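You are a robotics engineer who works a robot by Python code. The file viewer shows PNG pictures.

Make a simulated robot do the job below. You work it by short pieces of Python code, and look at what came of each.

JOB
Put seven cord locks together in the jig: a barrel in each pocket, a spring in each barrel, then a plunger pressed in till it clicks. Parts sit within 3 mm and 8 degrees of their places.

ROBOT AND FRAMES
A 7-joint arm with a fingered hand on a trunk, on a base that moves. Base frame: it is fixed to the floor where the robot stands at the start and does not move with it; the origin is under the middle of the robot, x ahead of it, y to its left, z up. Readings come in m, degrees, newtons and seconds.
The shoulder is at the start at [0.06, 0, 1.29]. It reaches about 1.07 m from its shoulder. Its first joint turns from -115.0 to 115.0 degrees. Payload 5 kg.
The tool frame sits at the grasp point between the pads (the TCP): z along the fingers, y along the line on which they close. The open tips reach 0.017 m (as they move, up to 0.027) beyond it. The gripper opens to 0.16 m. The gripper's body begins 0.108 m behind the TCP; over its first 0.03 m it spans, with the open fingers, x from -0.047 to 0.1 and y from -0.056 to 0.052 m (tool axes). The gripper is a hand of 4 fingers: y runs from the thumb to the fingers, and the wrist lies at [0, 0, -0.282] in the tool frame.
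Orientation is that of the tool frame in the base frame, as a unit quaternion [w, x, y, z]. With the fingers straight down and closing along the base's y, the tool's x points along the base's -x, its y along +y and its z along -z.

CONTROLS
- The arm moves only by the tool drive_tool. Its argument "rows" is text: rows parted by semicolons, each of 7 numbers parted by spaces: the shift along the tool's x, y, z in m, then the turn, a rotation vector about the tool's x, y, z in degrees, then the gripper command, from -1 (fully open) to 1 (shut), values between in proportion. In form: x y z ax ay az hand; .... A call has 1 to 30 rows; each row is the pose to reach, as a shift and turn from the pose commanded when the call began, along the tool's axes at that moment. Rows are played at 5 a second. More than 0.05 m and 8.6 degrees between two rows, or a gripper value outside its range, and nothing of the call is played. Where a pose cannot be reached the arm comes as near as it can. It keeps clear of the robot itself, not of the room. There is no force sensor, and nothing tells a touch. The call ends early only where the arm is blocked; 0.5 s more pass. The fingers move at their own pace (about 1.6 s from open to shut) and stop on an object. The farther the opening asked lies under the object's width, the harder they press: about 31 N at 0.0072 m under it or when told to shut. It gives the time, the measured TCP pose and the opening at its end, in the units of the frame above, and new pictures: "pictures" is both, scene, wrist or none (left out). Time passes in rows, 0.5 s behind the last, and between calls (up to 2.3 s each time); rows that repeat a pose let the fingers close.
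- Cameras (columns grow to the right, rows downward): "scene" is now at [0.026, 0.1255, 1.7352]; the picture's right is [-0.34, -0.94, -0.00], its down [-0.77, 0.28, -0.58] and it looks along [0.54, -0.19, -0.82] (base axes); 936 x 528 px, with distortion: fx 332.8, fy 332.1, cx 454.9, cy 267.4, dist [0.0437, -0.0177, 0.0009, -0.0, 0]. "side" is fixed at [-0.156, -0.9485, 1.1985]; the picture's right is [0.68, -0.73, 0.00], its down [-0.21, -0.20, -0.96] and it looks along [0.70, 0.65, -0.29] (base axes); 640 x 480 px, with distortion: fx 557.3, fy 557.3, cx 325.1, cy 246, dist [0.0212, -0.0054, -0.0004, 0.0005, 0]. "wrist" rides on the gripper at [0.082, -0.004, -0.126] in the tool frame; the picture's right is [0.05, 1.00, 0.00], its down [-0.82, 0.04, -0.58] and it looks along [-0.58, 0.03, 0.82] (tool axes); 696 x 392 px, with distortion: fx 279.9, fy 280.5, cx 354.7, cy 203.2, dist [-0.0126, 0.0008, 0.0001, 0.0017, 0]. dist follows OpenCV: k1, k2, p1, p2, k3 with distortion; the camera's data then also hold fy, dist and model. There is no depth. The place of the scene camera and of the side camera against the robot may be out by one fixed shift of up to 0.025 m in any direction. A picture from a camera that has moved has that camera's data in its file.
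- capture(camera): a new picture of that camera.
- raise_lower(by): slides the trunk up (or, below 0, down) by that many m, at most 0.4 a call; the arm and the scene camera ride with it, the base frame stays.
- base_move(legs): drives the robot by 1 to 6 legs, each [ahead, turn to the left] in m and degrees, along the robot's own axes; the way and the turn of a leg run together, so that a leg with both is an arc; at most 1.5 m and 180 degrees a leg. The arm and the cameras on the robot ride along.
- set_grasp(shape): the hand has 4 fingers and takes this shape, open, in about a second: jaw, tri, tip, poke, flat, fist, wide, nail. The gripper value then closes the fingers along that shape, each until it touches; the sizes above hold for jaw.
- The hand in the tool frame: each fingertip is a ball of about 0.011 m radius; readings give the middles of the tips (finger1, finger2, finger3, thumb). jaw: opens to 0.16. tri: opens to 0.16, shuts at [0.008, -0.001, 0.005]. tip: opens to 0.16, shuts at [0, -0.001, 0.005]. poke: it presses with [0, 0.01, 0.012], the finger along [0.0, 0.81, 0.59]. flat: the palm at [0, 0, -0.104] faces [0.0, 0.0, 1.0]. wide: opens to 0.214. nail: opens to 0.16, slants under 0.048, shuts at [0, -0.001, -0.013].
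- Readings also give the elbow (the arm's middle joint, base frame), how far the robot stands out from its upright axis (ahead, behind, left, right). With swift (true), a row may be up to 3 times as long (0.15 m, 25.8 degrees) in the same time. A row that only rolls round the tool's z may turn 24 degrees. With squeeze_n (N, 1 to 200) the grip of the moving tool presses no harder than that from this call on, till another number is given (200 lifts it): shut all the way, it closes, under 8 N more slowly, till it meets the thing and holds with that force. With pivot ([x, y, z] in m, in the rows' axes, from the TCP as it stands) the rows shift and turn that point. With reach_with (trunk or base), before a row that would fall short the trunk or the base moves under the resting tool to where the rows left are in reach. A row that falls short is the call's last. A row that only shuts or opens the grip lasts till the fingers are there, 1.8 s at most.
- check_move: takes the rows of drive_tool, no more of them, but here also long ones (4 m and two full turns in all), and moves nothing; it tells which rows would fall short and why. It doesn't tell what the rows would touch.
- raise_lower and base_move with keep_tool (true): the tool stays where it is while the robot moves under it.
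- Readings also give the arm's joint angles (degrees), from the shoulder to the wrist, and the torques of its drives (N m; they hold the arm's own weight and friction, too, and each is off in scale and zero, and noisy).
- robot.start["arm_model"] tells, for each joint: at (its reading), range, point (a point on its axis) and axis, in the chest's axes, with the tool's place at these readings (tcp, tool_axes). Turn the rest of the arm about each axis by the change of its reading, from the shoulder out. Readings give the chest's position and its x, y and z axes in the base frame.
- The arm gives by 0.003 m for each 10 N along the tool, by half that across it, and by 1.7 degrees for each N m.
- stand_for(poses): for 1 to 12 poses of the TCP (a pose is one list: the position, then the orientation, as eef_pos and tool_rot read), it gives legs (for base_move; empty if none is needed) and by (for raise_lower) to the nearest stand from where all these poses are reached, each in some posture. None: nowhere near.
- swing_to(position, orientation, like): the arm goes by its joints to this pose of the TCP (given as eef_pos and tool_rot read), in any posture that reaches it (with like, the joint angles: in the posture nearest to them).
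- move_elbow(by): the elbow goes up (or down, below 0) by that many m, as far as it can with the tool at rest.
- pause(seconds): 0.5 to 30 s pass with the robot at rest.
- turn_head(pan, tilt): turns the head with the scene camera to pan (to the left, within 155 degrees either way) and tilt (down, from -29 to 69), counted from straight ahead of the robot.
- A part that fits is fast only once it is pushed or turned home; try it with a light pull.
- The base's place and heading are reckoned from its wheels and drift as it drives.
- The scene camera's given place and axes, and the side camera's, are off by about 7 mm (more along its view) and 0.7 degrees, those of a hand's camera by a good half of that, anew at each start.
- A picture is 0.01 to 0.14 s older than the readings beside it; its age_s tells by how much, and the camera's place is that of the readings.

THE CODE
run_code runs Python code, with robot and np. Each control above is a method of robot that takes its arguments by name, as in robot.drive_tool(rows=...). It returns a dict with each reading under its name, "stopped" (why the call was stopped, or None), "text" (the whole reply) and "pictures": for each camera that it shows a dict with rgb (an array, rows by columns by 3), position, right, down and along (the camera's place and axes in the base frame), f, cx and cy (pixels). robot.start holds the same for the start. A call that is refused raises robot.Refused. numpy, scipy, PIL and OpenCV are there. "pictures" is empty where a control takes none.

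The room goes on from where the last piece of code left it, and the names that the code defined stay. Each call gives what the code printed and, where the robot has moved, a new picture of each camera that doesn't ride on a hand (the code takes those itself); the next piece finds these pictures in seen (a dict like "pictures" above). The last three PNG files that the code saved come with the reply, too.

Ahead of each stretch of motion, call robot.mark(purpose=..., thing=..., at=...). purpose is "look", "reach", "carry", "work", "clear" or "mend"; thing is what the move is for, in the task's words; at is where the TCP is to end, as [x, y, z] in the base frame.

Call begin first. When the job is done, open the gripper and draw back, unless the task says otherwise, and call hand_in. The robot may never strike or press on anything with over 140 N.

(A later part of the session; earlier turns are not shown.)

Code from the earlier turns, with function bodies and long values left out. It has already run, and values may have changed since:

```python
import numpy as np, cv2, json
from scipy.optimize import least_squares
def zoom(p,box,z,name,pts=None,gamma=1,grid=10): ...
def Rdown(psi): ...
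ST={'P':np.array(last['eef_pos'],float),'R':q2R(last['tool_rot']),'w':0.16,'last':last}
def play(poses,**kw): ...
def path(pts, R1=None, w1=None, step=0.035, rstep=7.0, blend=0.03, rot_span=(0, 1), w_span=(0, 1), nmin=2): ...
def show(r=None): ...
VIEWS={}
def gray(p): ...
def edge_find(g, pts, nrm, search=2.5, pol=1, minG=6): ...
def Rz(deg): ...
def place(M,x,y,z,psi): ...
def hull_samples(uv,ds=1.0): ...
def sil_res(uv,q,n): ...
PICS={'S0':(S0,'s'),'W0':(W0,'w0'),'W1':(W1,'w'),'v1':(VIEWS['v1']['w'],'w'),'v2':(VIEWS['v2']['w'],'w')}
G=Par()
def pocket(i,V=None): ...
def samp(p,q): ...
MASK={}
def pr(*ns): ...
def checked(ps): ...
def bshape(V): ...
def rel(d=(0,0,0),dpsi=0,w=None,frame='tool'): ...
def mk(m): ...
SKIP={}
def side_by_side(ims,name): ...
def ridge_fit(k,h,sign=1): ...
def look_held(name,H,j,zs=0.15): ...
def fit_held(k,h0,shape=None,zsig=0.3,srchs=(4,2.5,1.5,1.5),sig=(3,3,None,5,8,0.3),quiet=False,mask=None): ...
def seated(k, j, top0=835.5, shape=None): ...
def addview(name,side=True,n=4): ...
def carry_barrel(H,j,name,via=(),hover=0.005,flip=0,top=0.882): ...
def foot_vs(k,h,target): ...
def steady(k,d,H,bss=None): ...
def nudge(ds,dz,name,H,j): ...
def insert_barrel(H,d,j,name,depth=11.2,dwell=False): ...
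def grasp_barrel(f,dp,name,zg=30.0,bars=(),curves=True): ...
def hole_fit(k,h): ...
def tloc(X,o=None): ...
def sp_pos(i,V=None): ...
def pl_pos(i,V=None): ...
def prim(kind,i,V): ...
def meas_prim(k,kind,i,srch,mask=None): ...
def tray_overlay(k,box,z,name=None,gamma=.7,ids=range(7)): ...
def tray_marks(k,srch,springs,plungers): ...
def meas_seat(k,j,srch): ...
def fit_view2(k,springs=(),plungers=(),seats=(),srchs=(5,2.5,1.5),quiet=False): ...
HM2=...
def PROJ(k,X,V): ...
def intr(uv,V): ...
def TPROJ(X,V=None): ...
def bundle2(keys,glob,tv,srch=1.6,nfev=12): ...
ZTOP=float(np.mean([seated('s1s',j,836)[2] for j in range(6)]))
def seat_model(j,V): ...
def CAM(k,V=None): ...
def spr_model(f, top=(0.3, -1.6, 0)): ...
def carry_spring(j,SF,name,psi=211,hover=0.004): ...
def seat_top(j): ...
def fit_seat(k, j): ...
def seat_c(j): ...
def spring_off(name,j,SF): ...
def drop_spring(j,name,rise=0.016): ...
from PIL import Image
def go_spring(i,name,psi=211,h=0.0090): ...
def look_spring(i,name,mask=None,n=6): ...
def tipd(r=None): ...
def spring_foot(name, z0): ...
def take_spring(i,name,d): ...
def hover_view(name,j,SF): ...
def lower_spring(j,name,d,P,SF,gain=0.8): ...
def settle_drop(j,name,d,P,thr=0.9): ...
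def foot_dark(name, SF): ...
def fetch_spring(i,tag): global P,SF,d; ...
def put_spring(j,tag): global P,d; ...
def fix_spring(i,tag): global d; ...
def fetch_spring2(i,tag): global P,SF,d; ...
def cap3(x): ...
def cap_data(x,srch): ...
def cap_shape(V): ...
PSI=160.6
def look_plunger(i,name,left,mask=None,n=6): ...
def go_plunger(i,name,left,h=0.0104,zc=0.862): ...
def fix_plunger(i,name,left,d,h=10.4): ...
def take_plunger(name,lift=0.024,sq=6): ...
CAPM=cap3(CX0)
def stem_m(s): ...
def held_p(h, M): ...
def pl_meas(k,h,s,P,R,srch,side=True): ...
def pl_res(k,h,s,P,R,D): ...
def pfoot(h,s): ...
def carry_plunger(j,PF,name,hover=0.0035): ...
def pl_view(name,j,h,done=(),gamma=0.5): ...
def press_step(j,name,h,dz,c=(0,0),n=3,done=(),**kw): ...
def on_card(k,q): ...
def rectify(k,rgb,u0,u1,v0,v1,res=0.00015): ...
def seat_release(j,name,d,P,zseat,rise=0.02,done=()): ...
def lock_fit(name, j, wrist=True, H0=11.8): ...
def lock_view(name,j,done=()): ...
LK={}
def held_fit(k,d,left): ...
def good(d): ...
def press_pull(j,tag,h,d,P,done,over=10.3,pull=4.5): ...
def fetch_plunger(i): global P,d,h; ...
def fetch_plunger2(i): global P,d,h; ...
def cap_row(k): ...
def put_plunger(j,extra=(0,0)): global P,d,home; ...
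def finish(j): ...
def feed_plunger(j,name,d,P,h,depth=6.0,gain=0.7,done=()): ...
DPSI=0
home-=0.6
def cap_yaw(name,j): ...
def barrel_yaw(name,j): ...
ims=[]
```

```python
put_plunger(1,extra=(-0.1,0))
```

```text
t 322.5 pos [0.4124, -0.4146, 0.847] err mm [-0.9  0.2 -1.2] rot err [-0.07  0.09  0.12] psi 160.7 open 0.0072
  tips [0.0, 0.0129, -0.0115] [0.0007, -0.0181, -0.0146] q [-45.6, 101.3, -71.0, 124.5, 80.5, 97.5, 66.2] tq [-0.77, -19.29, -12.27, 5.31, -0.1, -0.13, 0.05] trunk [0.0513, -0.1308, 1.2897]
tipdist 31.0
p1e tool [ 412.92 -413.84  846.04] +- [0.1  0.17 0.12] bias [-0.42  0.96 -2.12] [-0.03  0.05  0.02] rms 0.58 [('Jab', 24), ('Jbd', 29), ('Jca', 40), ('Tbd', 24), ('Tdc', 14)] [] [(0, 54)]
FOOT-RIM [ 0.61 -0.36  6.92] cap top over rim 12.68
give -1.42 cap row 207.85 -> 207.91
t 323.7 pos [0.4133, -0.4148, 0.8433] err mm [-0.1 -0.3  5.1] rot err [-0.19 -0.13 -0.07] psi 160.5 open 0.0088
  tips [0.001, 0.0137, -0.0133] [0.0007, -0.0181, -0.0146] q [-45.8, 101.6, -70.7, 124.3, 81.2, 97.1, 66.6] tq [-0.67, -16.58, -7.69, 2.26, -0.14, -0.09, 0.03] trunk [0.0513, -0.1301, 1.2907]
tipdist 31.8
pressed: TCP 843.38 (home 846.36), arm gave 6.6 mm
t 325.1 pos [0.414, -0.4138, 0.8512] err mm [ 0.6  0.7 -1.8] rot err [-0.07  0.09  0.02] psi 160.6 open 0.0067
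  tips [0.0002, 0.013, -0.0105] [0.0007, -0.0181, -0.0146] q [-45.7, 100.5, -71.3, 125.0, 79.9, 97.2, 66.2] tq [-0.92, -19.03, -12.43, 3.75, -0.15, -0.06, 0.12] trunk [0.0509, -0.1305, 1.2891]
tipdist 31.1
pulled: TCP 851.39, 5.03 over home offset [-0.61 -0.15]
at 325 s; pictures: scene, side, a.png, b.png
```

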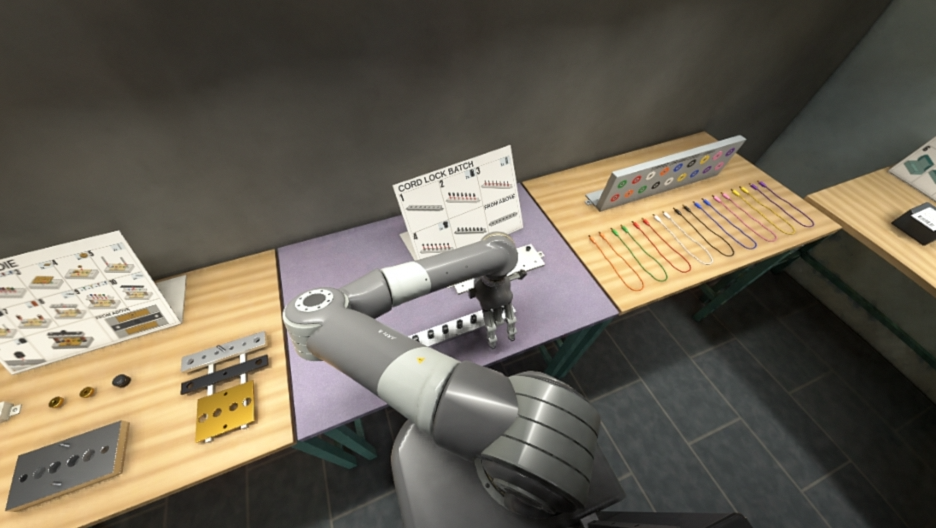

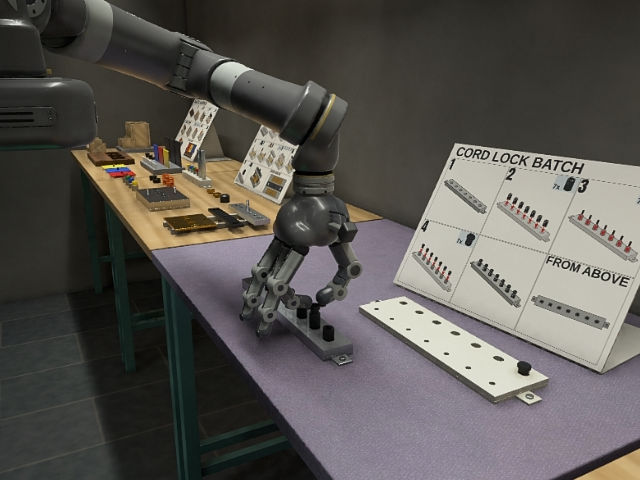

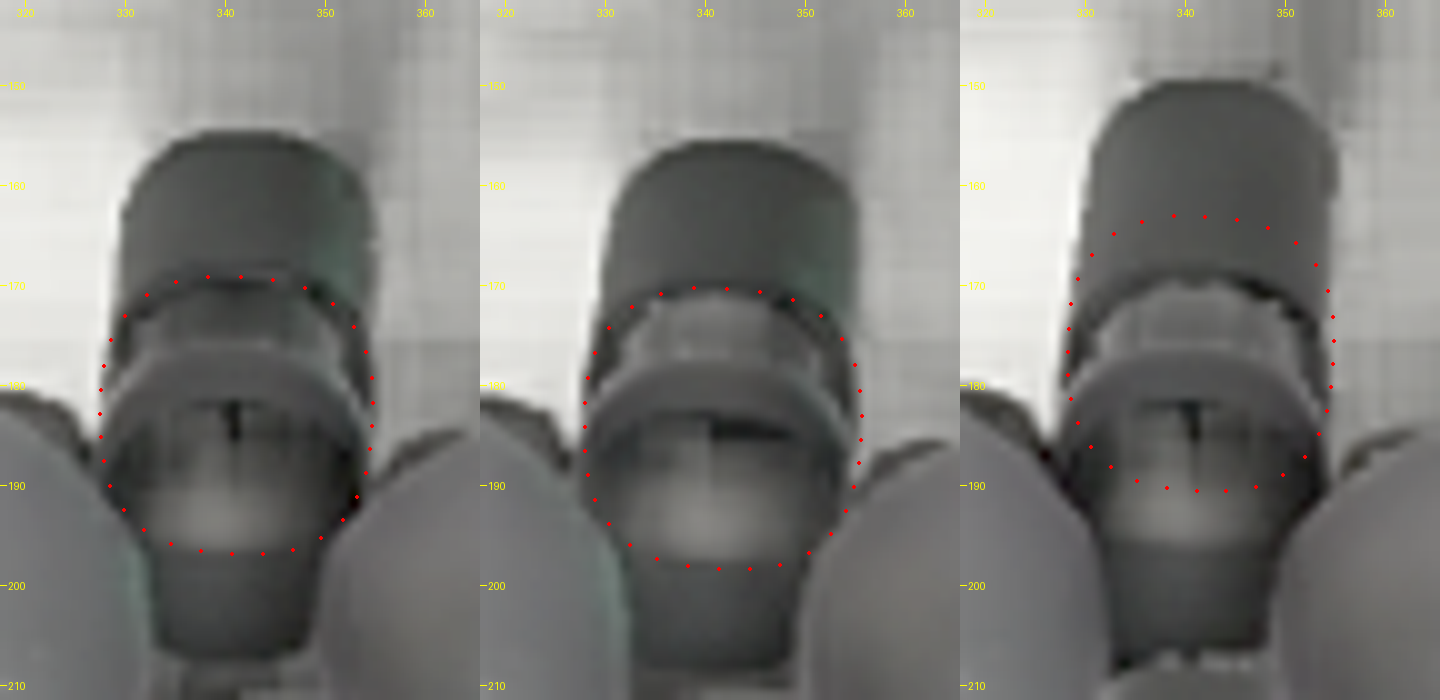

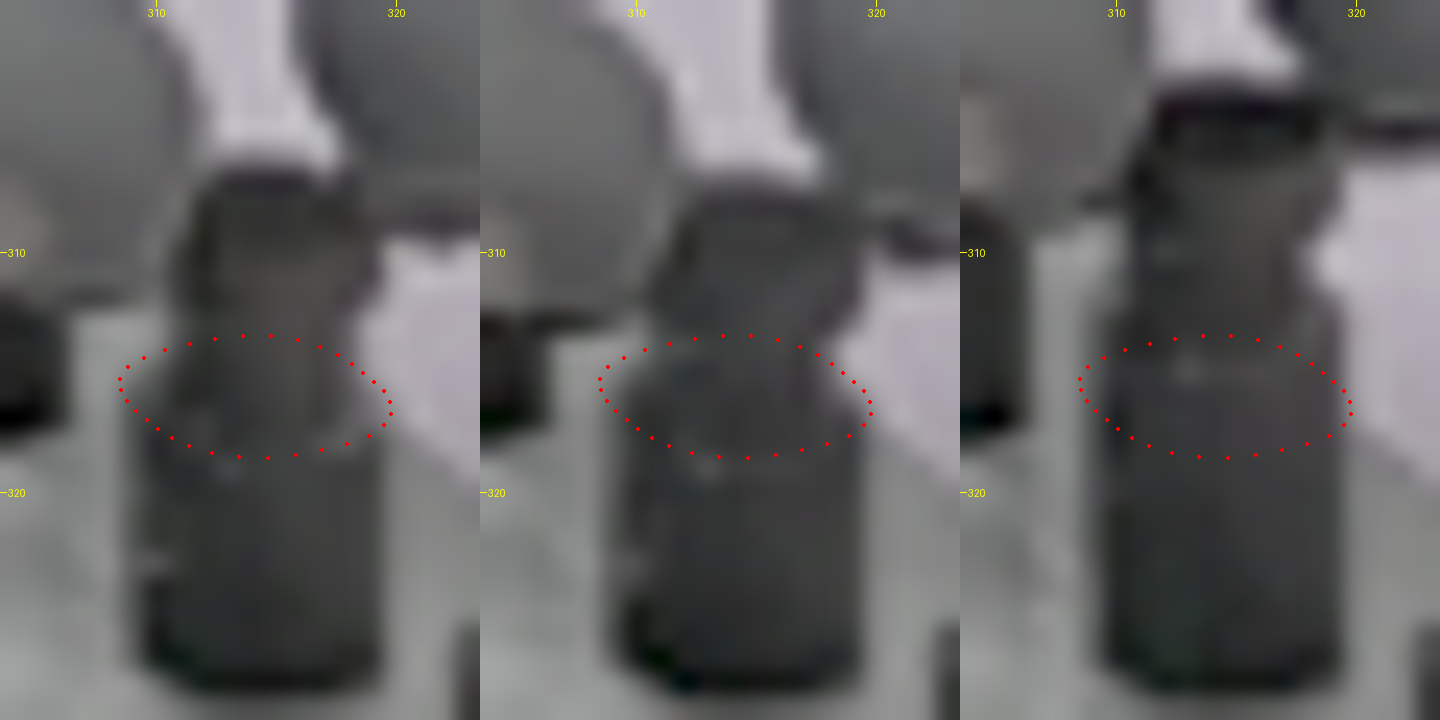

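```python
home-=0.4
if finish(1): BP=np.array([0.0008,0.0018,-0.0002]); BB=np.array([-0.0005,0.0014,-0.0016]); fetch_plunger(0)
Image.open('lock.png').save('d.png')
```

```text
t 326.0 pos [0.4113, -0.4147, 0.8436] err mm [-1.8  0.2 -2.2] rot err [0.09 0.07 0.02] psi 160.6 open 0.0069
  tips [0.0, 0.0133, -0.0122] [0.0007, -0.0181, -0.0146] q [-45.6, 101.6, -71.1, 124.4, 80.6, 97.8, 66.2] tq [-1.2, -18.95, -11.82, 4.86, -0.13, -0.25, 0.02] trunk [0.0515, -0.1305, 1.2886]
t 328.1 pos [0.4114, -0.4157, 0.8661] err mm [-1.7 -0.8  0.3] rot err [0.03 0.16 0.02] psi 160.6 open 0.02
  tips [-0.0001, 0.0199, -0.0122] [0.0, -0.0234, -0.014] q [-45.4, 99.3, -72.8, 125.7, 77.7, 98.1, 65.4] tq [-1.32, -19.65, -12.8, 4.63, -0.25, -0.1, 0.08] trunk [0.0516, -0.1307, 1.2885]
lock 1 cap offset [ 0.42 -0.48] cap top over rim 12.87 [39, 45]
rows 17
t 331.7 pos [0.5061, -0.7055, 0.8219] err mm [-1.6  2.5 -0.9] rot err [0.03 0.16 0.02] psi 160.6 open 0.02
  tips [-0.0001, 0.0199, -0.0122] [0.0, -0.0234, -0.014] q [0.3, 105.5, -85.9, 62.7, 73.3, 95.1, 85.0] tq [-1.09, -33.35, -12.25, 3.06, -0.06, -0.15, 0.0] trunk [0.0516, -0.131, 1.2896]
p0a tool [ 508.23 -705.12  823.03] +- [0.2  0.13 0.11] bias [0.57 2.85 0.23] [-0.03  0.03 -0.04] rms 0.57 [('Tab', 43), ('Tbd', 36), ('Tca', 31)] [('sh2', 12), ('sh3', 11), ('sh4', 10)] []
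own offset [-0.13 -0.27  0.  ] 73 plunger in tool [ 1.2  -2.44 10.93]
t 332.2 pos [0.5073, -0.7068, 0.8221] err mm [-0.4  2.3 -0.1] rot err [0.03 0.16 0.02] psi 160.6 open 0.02
  tips [-0.0001, 0.0199, -0.0122] [0.0, -0.0234, -0.014] q [0.6, 105.4, -86.0, 62.2, 73.2, 95.0, 85.2] tq [-1.39, -34.32, -11.82, 2.91, -0.12, -0.06, 0.03] trunk [0.0516, -0.1312, 1.2896]
p0b tool [ 508.27 -706.43  822.36] +- [0.2  0.13 0.11] bias [0.54 2.65 0.15] [-0.    0.12 -0.04] rms 0.48 [('Tab', 42), ('Tbd', 35), ('Tca', 31)] [('sh2', 12), ('sh3', 11), ('sh4', 9)] []
own offset [-0.16 -0.33 -0.23] 72 plunger in tool [ 0.05 -1.97 10.27]
tipdist 31.2 0.0075 [[0.0298, 0.1152, -0.0074], [0.0002, 0.013, -0.0119], [-0.0297, 0.1142, -0.0067], [-0.0004, -0.0182, -0.0141]]
t 335.0 pos [0.5081, -0.7092, 0.8459] err mm [ 0.4 -0.1 -0.3] rot err [-0.07  0.09  0.02] psi 160.6 open 0.0069
  tips [0.0002, 0.013, -0.0119] [-0.0004, -0.0182, -0.0141] q [0.1, 103.3, -86.0, 63.8, 71.0, 96.6, 83.8] tq [-0.44, -33.18, -12.53, 2.4, -0.23, -0.09, 0.09] trunk [0.0516, -0.1308, 1.2896]
tipdist 31.2
held [-0.39 -1.3  -2.9   0.05  0.32 -0.26] foot [-0.28 -1.31 16.7 ] [('ws', 20), ('wc', 43), ('ss', 52)] rms 0.67
rows 17
t 338.5 pos [0.398, -0.4565, 0.8552] err mm [-0.8  1.  -2.6] rot err [0.03 0.16 0.02] psi 160.6 open 0.0071
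  tips [0.0002, 0.013, -0.0119] [-0.0004, -0.0182, -0.0141] q [-38.4, 100.7, -72.8, 122.1, 78.5, 97.7, 61.8] tq [-1.61, -20.49, -12.57, 4.37, -0.15, -0.11, 0.09] trunk [0.0524, -0.132, 1.2912]
tipdist 31.2
p0d tool [ 398.32 -455.43  856.19] +- [0.16 0.16 0.19] bias [-0.44  2.06 -1.62] [-0.02  0.08 -0.02] rms 0.62 [('Jab', 14), ('Jbd', 10), ('Jca', 31), ('Tbd', 43)] [] []
FOOT-RIM [-0.63  0.19 -3.48] cap top over rim 23.08
at 339 s; pictures: scene, side, a.png, b.png, d.png
```

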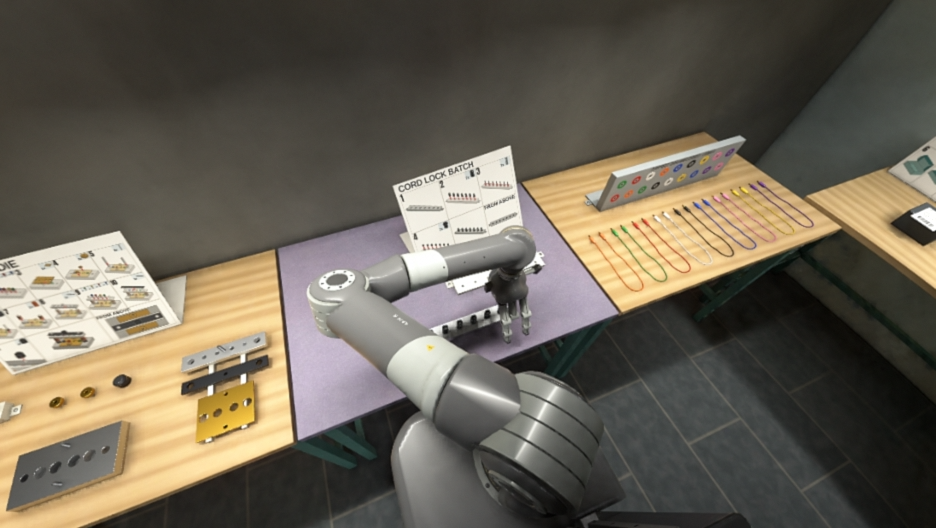

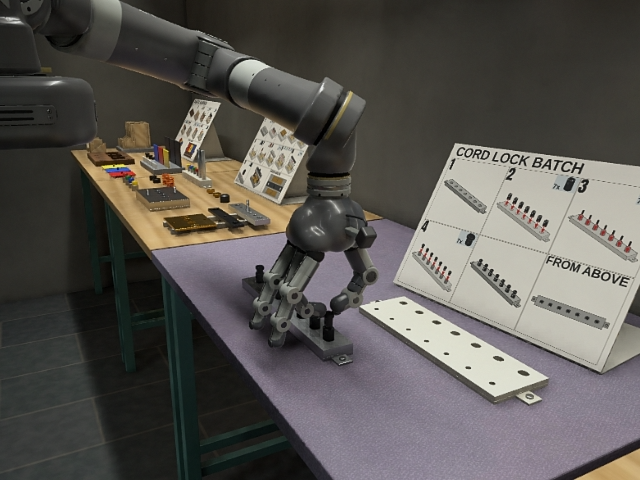

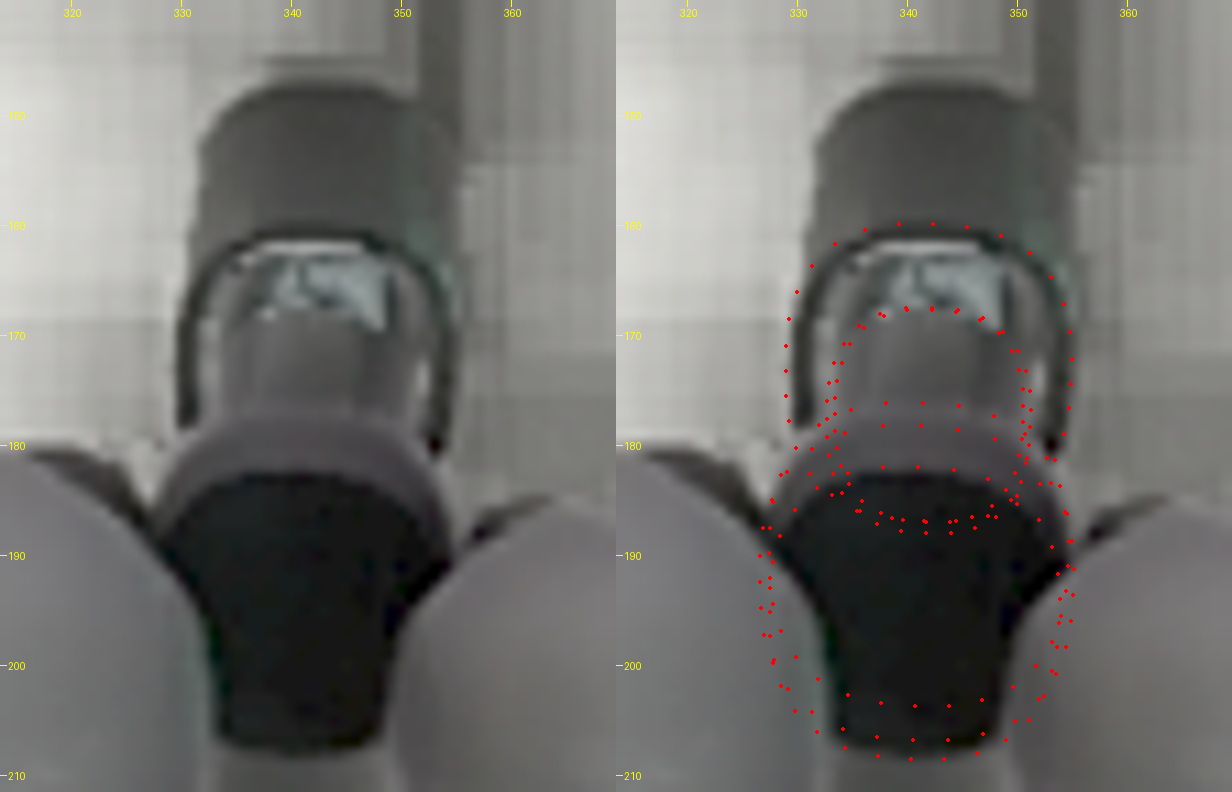

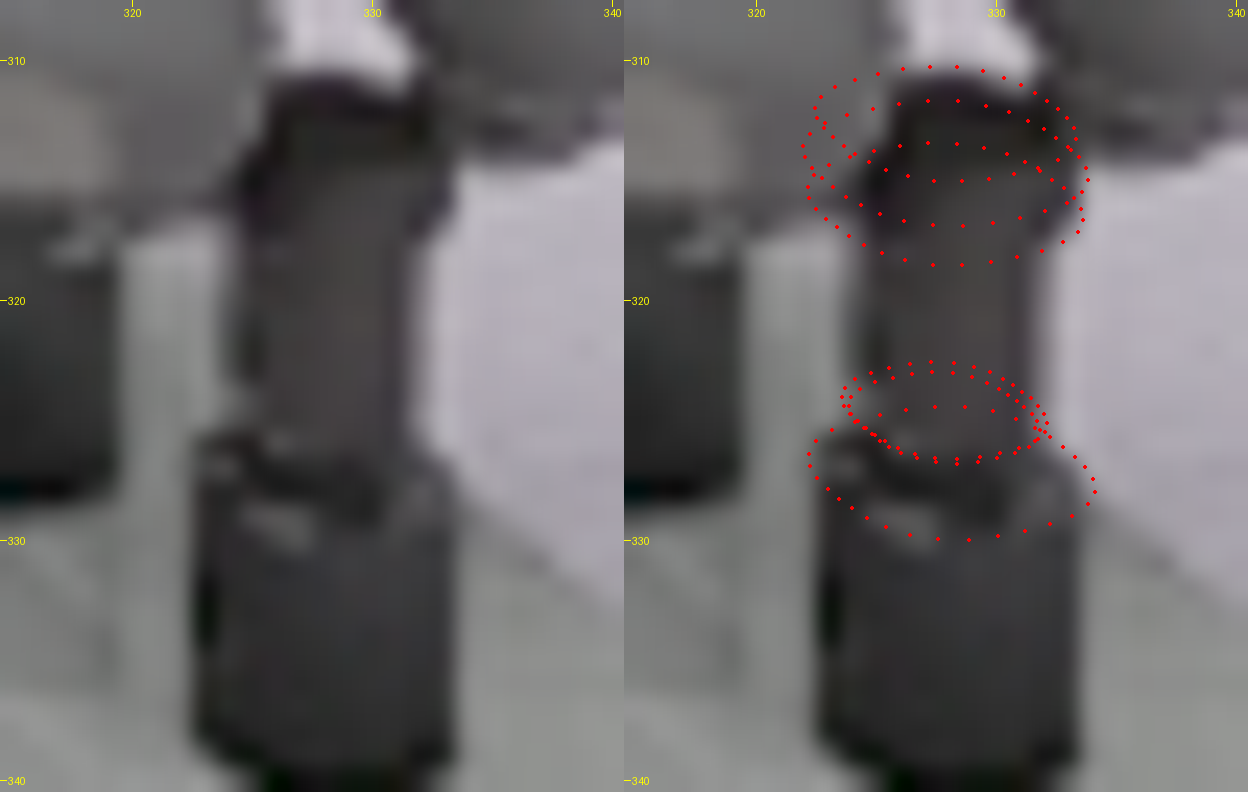

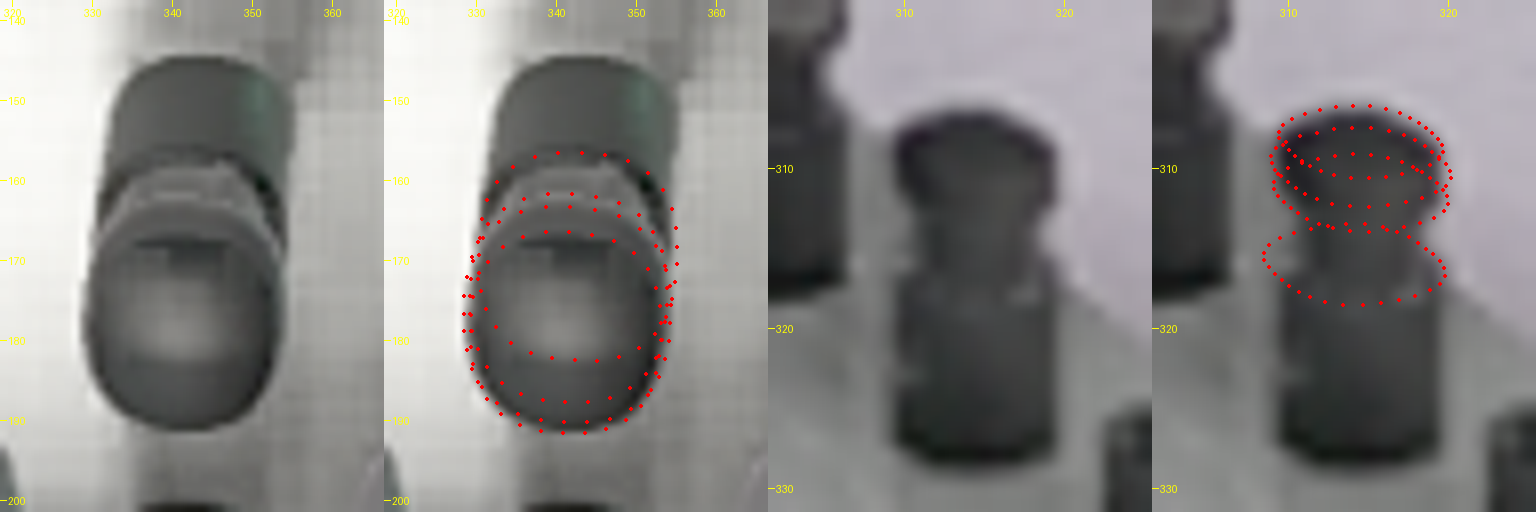

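```python
put_plunger(0,extra=(0.2,0))
```

```text
t 339.8 pos [0.3987, -0.4572, 0.8469] err mm [-0.1  0.6 -1.9] rot err [0.09 0.07 0.02] psi 160.6 open 0.0071
  tips [0.0002, 0.013, -0.0119] [-0.0004, -0.0182, -0.0141] q [-38.4, 102.0, -72.6, 121.2, 79.4, 98.2, 62.2] tq [-1.74, -20.1, -12.72, 5.09, -0.11, -0.18, 0.09] trunk [0.0507, -0.1304, 1.291]
tipdist 31.2
p0e tool [ 399.78 -457.    847.81] +- [0.15 0.14 0.17] bias [ 0.98  0.84 -1.02] [-0.02  0.1  -0.03] rms 0.59 [('Jab', 18), ('Jbd', 10), ('Jca', 31), ('Tbd', 40), ('Tdc', 4)] [] []
FOOT-RIM [ 0.37 -1.71  4.89] cap top over rim 14.70
give 0.60 cap row 208.33 -> 208.23
t 341.1 pos [0.3972, -0.458, 0.8432] err mm [-0.7 -0.7  6.4] rot err [-0.25 -0.04  0.02] psi 160.6 open 0.0088
  tips [0.0004, 0.0141, -0.0122] [-0.0004, -0.0182, -0.0141] q [-38.4, 102.4, -72.1, 121.3, 80.4, 97.8, 62.1] tq [-0.5, -15.16, -7.07, 2.36, -0.24, -0.37, 0.05] trunk [0.0513, -0.1313, 1.2891]
tipdist 32.3
pressed: TCP 843.50 (home 846.11), arm gave 8.1 mm
t 342.7 pos [0.395, -0.4557, 0.8503] err mm [-2.9  1.6 -1.3] rot err [-0.04  0.25  0.18] psi 160.8 open 0.0066
  tips [-0.0004, 0.0129, -0.0107] [-0.0004, -0.0182, -0.0141] q [-38.5, 101.3, -72.4, 122.1, 79.2, 97.8, 61.7] tq [-1.34, -20.7, -13.0, 4.66, -0.18, -0.09, 0.01] trunk [0.0517, -0.1308, 1.2898]
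tipdist 31.1
pulled: TCP 850.29, 4.18 over home offset [-1.13  1.5 ]
at 343 s; pictures: scene, side, a.png, b.png
```

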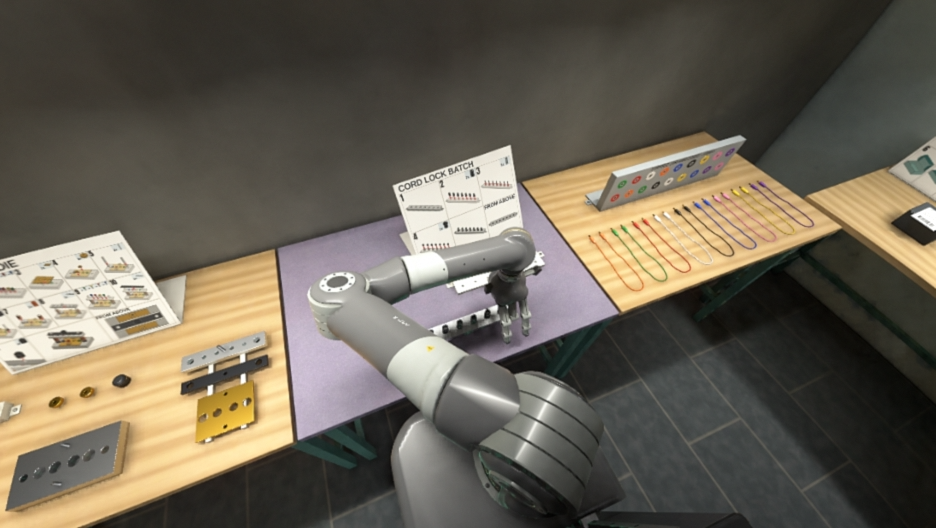

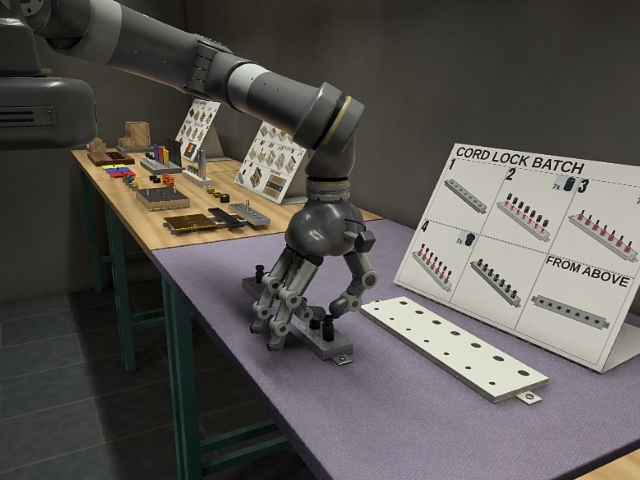

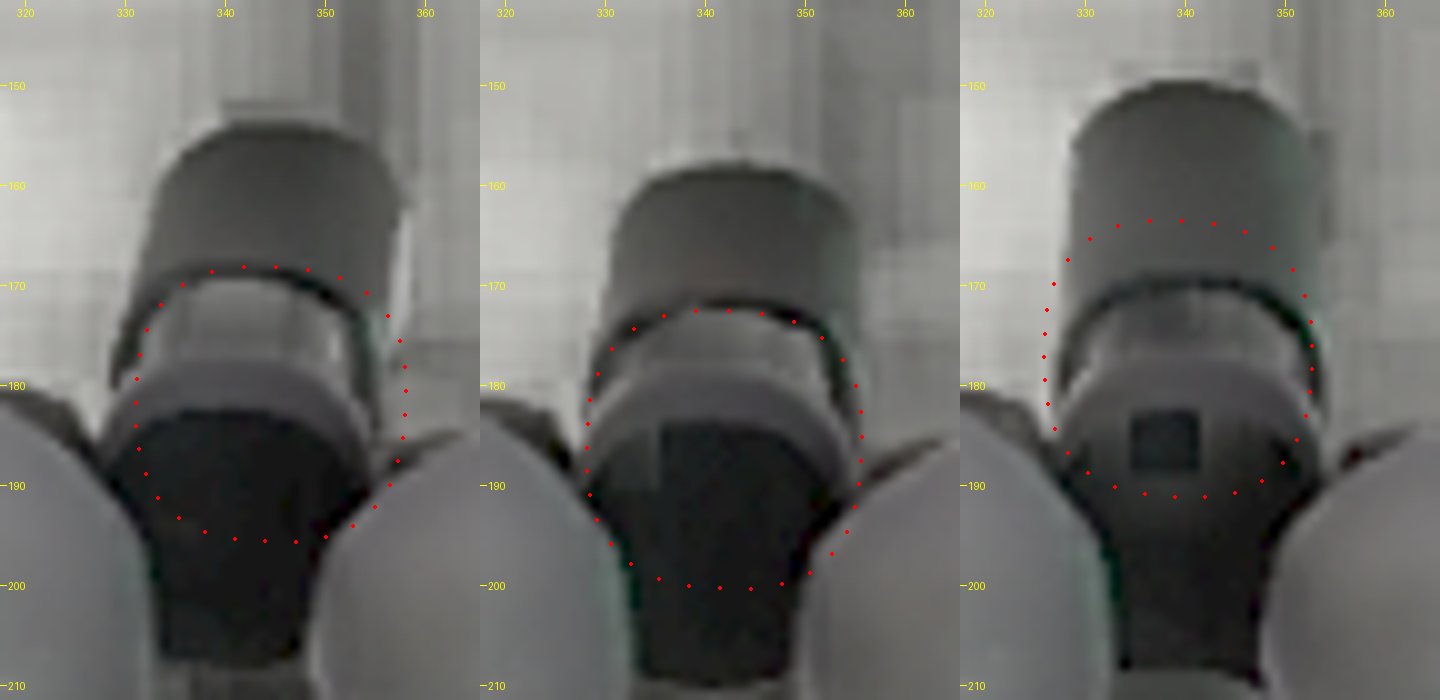

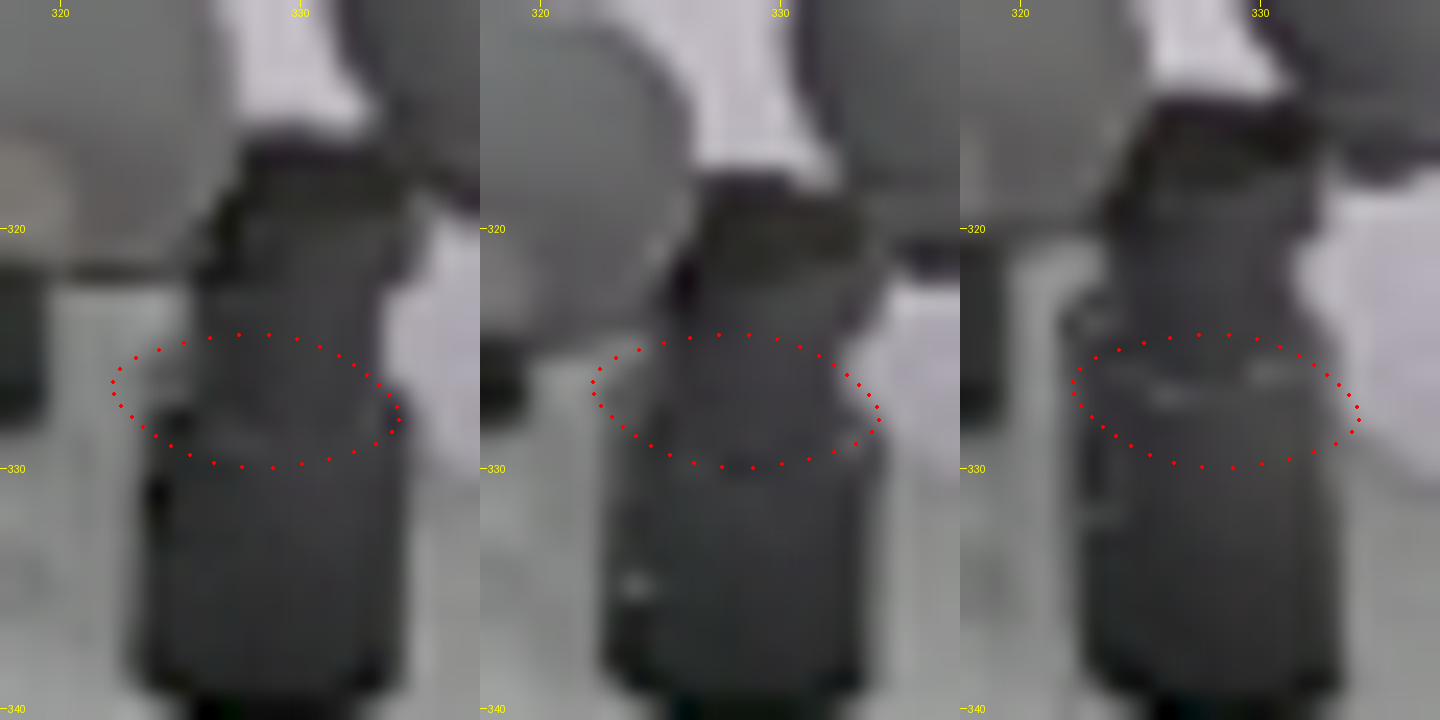

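```python
home-=0.4; print(finish(0)); print(cap_yaw('p0i',0),cap_yaw('p1i',1))
```

```text
t 343.4 pos [0.3966, -0.4557, 0.8452] err mm [-2.   2.7 -0. ] rot err [-0.07  0.09  0.18] psi 160.8 open 0.0065
  tips [-0.0007, 0.0134, -0.0122] [-0.0004, -0.0182, -0.0141] q [-38.4, 101.8, -72.0, 121.5, 79.9, 97.5, 62.1] tq [-1.36, -19.63, -11.48, 4.4, -0.12, -0.13, 0.13] trunk [0.0515, -0.1305, 1.29]
t 345.4 pos [0.3958, -0.4575, 0.8628] err mm [-2.8  0.9 -2.4] rot err [-0.04  0.25  0.18] psi 160.8 open 0.0197
  tips [-0.0004, 0.0212, -0.0114] [-0.0004, -0.0224, -0.014] q [-38.3, 100.1, -73.8, 122.6, 77.2, 98.6, 61.1] tq [-1.0, -20.67, -13.14, 4.5, -0.17, -0.08, 0.11] trunk [0.0516, -0.1307, 1.2894]
lock 0 cap offset [ 0.7  -0.14] cap top over rim 13.16 [40, 21]
True
(array([ 0.58, -0.17, 13.16, -0.52]), np.int64(36), np.float64(1.37)) (array([ 0.5 , -0.42, 12.87, -3.67]), np.int64(72), np.float64(0.88))
at 345 s; pictures: scene, side, a.png, lock.png
```

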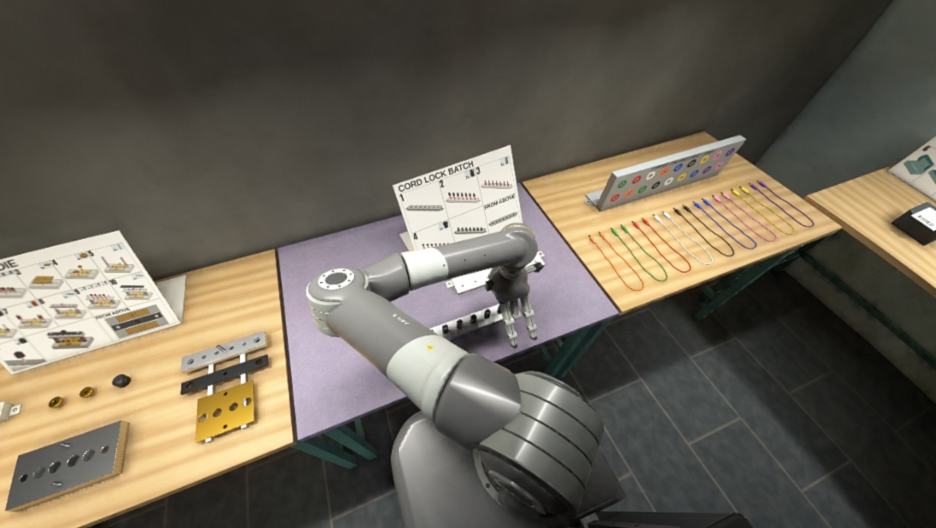

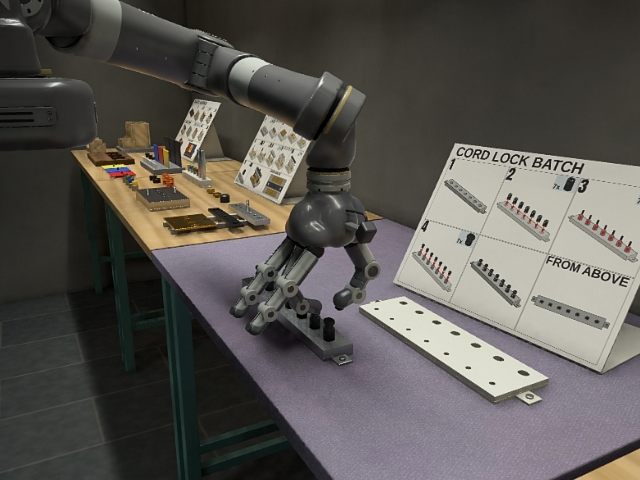

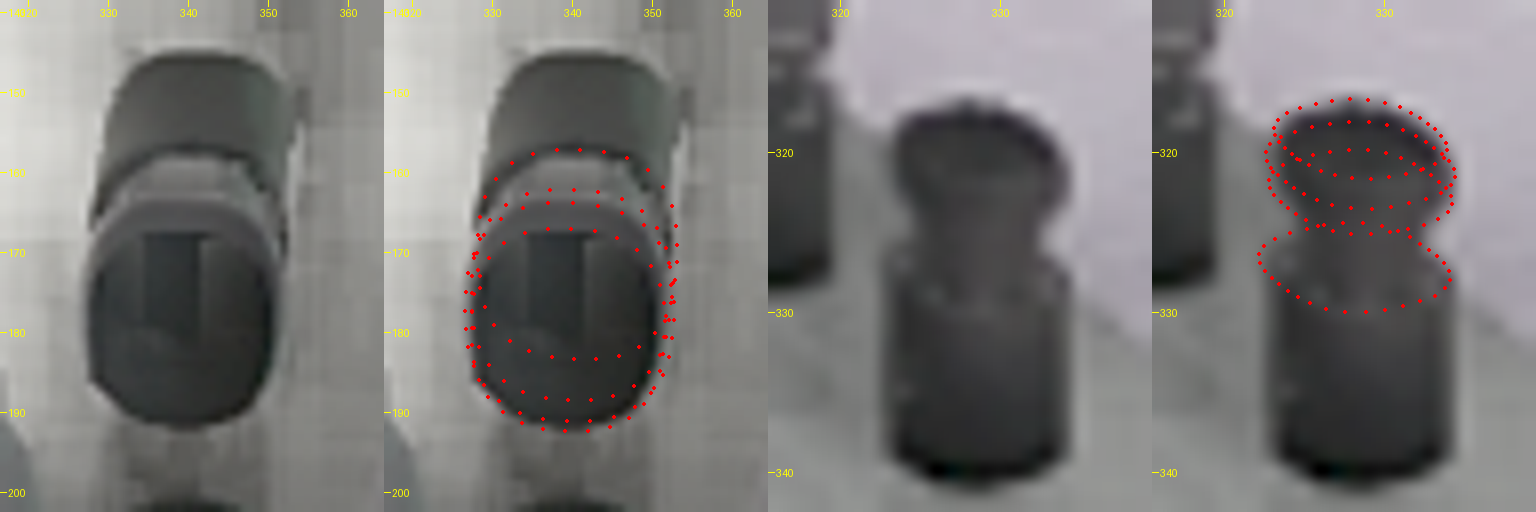

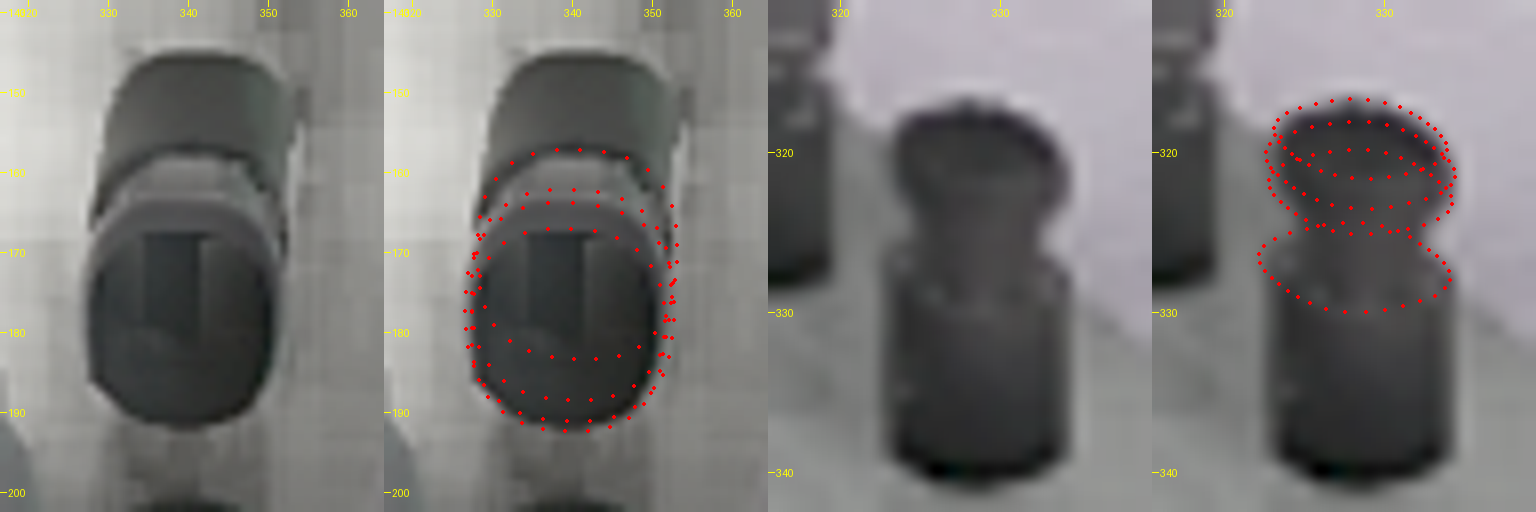

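```python
T=np.array([0.420,-0.395,1.01]); robot.mark(purpose='clear',thing='cord locks',at=T.tolist())
play(checked(path([ST['P']+[0,0,0.06],T],None,0.16,step=0.025,blend=0.04,w_span=(0.25,0.8)))); show()
v=addview('end',n=16); SKIP['end']=SKIP['s2']; MASK['end']=lambda q:np.ones(len(q),bool)
for j in range(7):
    x,M,ns=lock_fit('end',j,wrist=False,H0=13); print(j,'side only: offset',x[:2].round(2),'H %.2f'%x[2],ns,' earlier',LK[j].round(2))
Image.fromarray(np.uint8(v['w']['rgb'])).resize((1392,784),Image.LANCZOS).save('a.png')
zoom(v['s'],(235,252,365,372),9,'b.png',gamma=0.6)
```

```text
t 347.7 pos [0.4184, -0.3918, 1.0095] err mm [-1.6  3.2 -0.5] rot err [-0.07  0.09  0.02] psi 160.6 open 0.1479
  tips [0.0, 0.0897, 0.0065] [0.0005, -0.0895, 0.0049] q [-50.0, 86.0, -88.1, 131.3, 55.7, 103.6, 64.6] tq [-0.87, -20.44, -12.37, -0.69, -0.21, -0.05, 0.0] trunk [0.0513, -0.1297, 1.2928]
0 side only: offset [ 0.21 -0.57] H 12.92 [40]  earlier [ 0.7  -0.14 13.16]
1 side only: offset [ 0.16 -0.43] H 12.89 [39]  earlier [ 0.42 -0.48 12.87]
2 side only: offset [ 0.03 -0.09] H 12.82 [36]  earlier [ 0.33  0.17 12.95]
3 side only: offset [ 0.03 -0.06] H 12.84 [39]  earlier [ 0.63  0.32 13.09]
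4 side only: offset [-0.07  0.09] H 12.68 [36]  earlier [ 0.96  0.28 12.98]
5 side only: offset [ 0.16 -0.65] H 12.99 [36]  earlier [ 0.56 -0.32 13.17]
6 side only: offset [ 0.14 -0.55] H 12.75 [34]  earlier [ 1.06 -0.45 13.02]
at 348 s; pictures: scene, side, a.png, b.png
```

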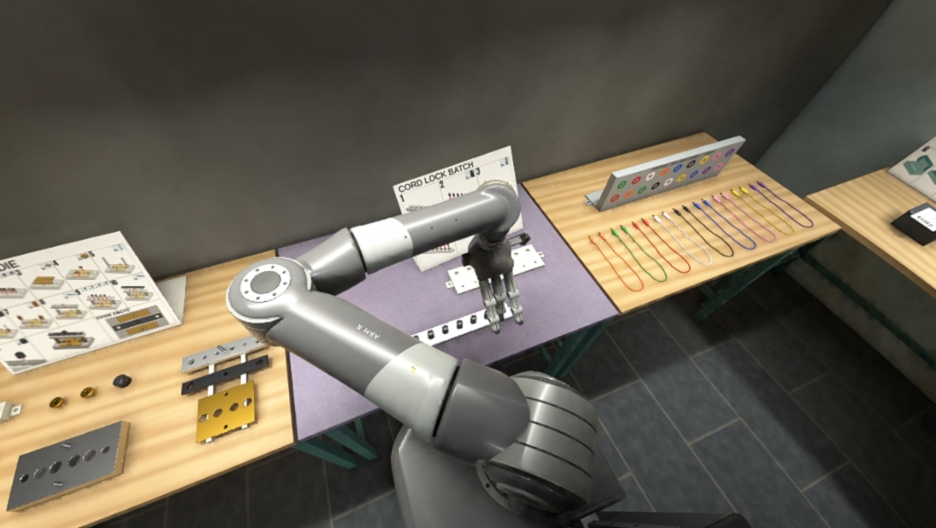

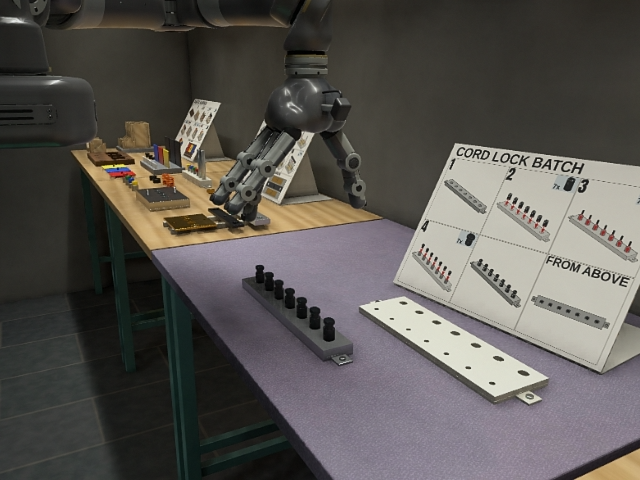

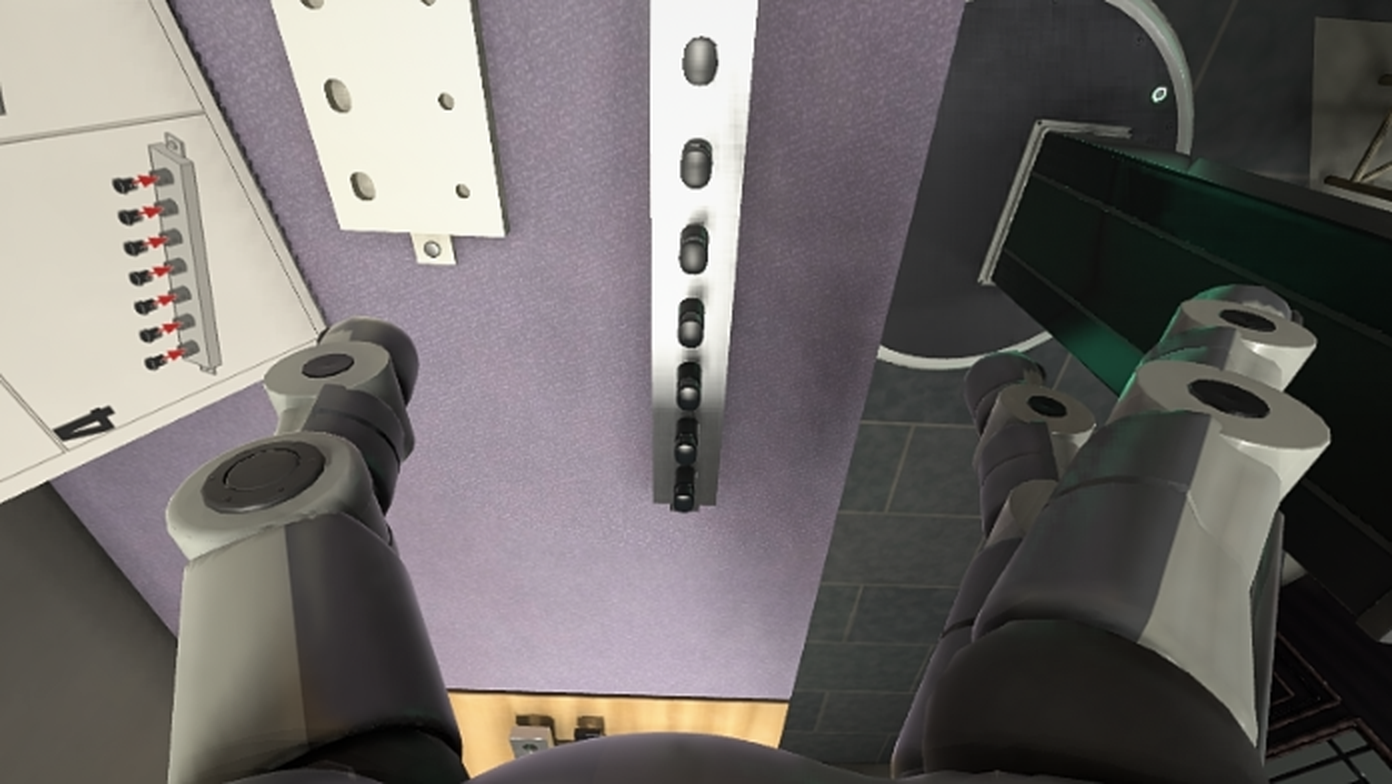

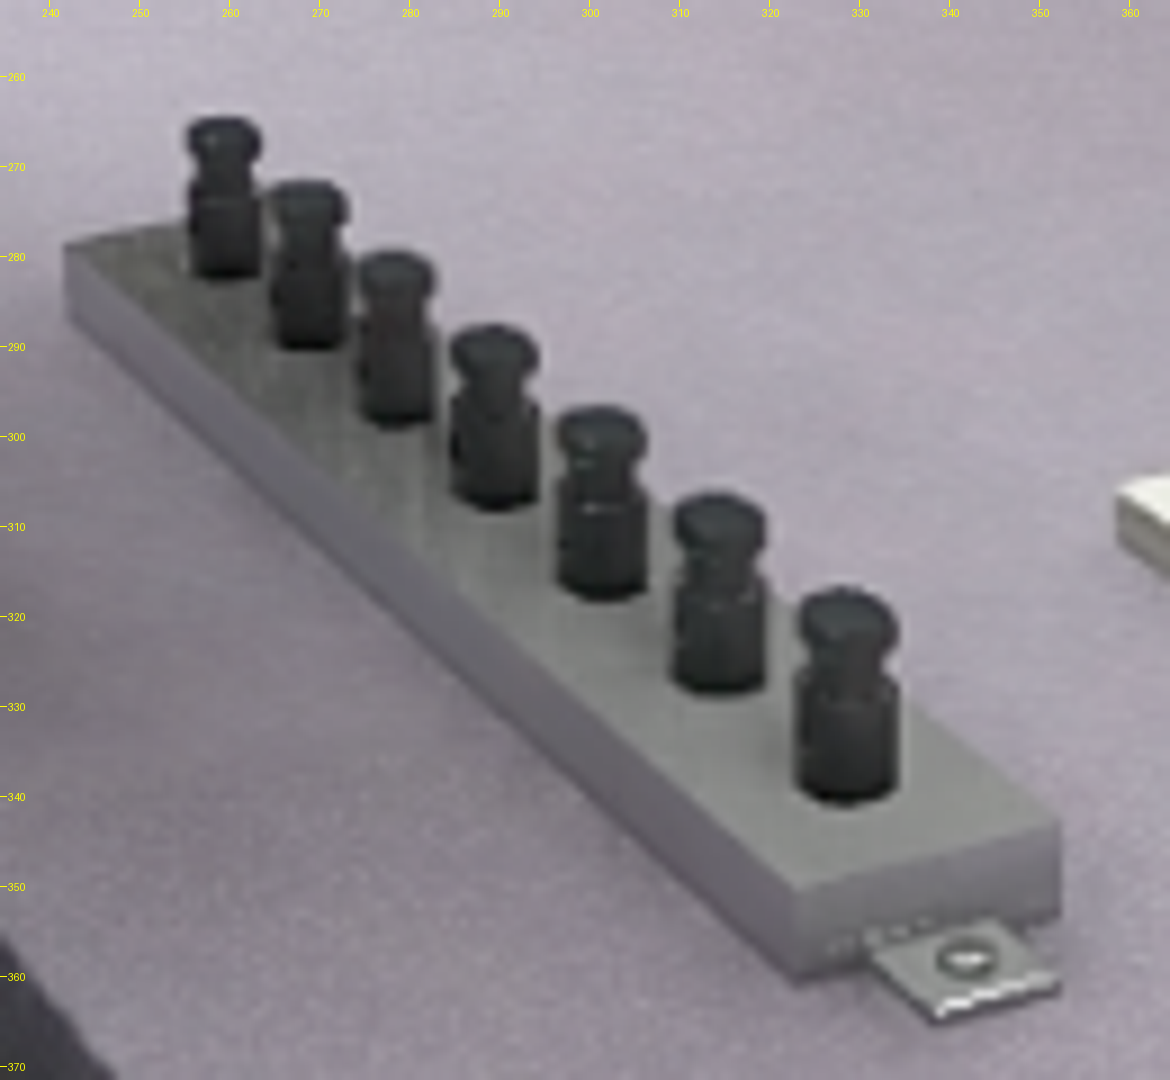

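Request:
hand_in()

```text
Handed in.
```

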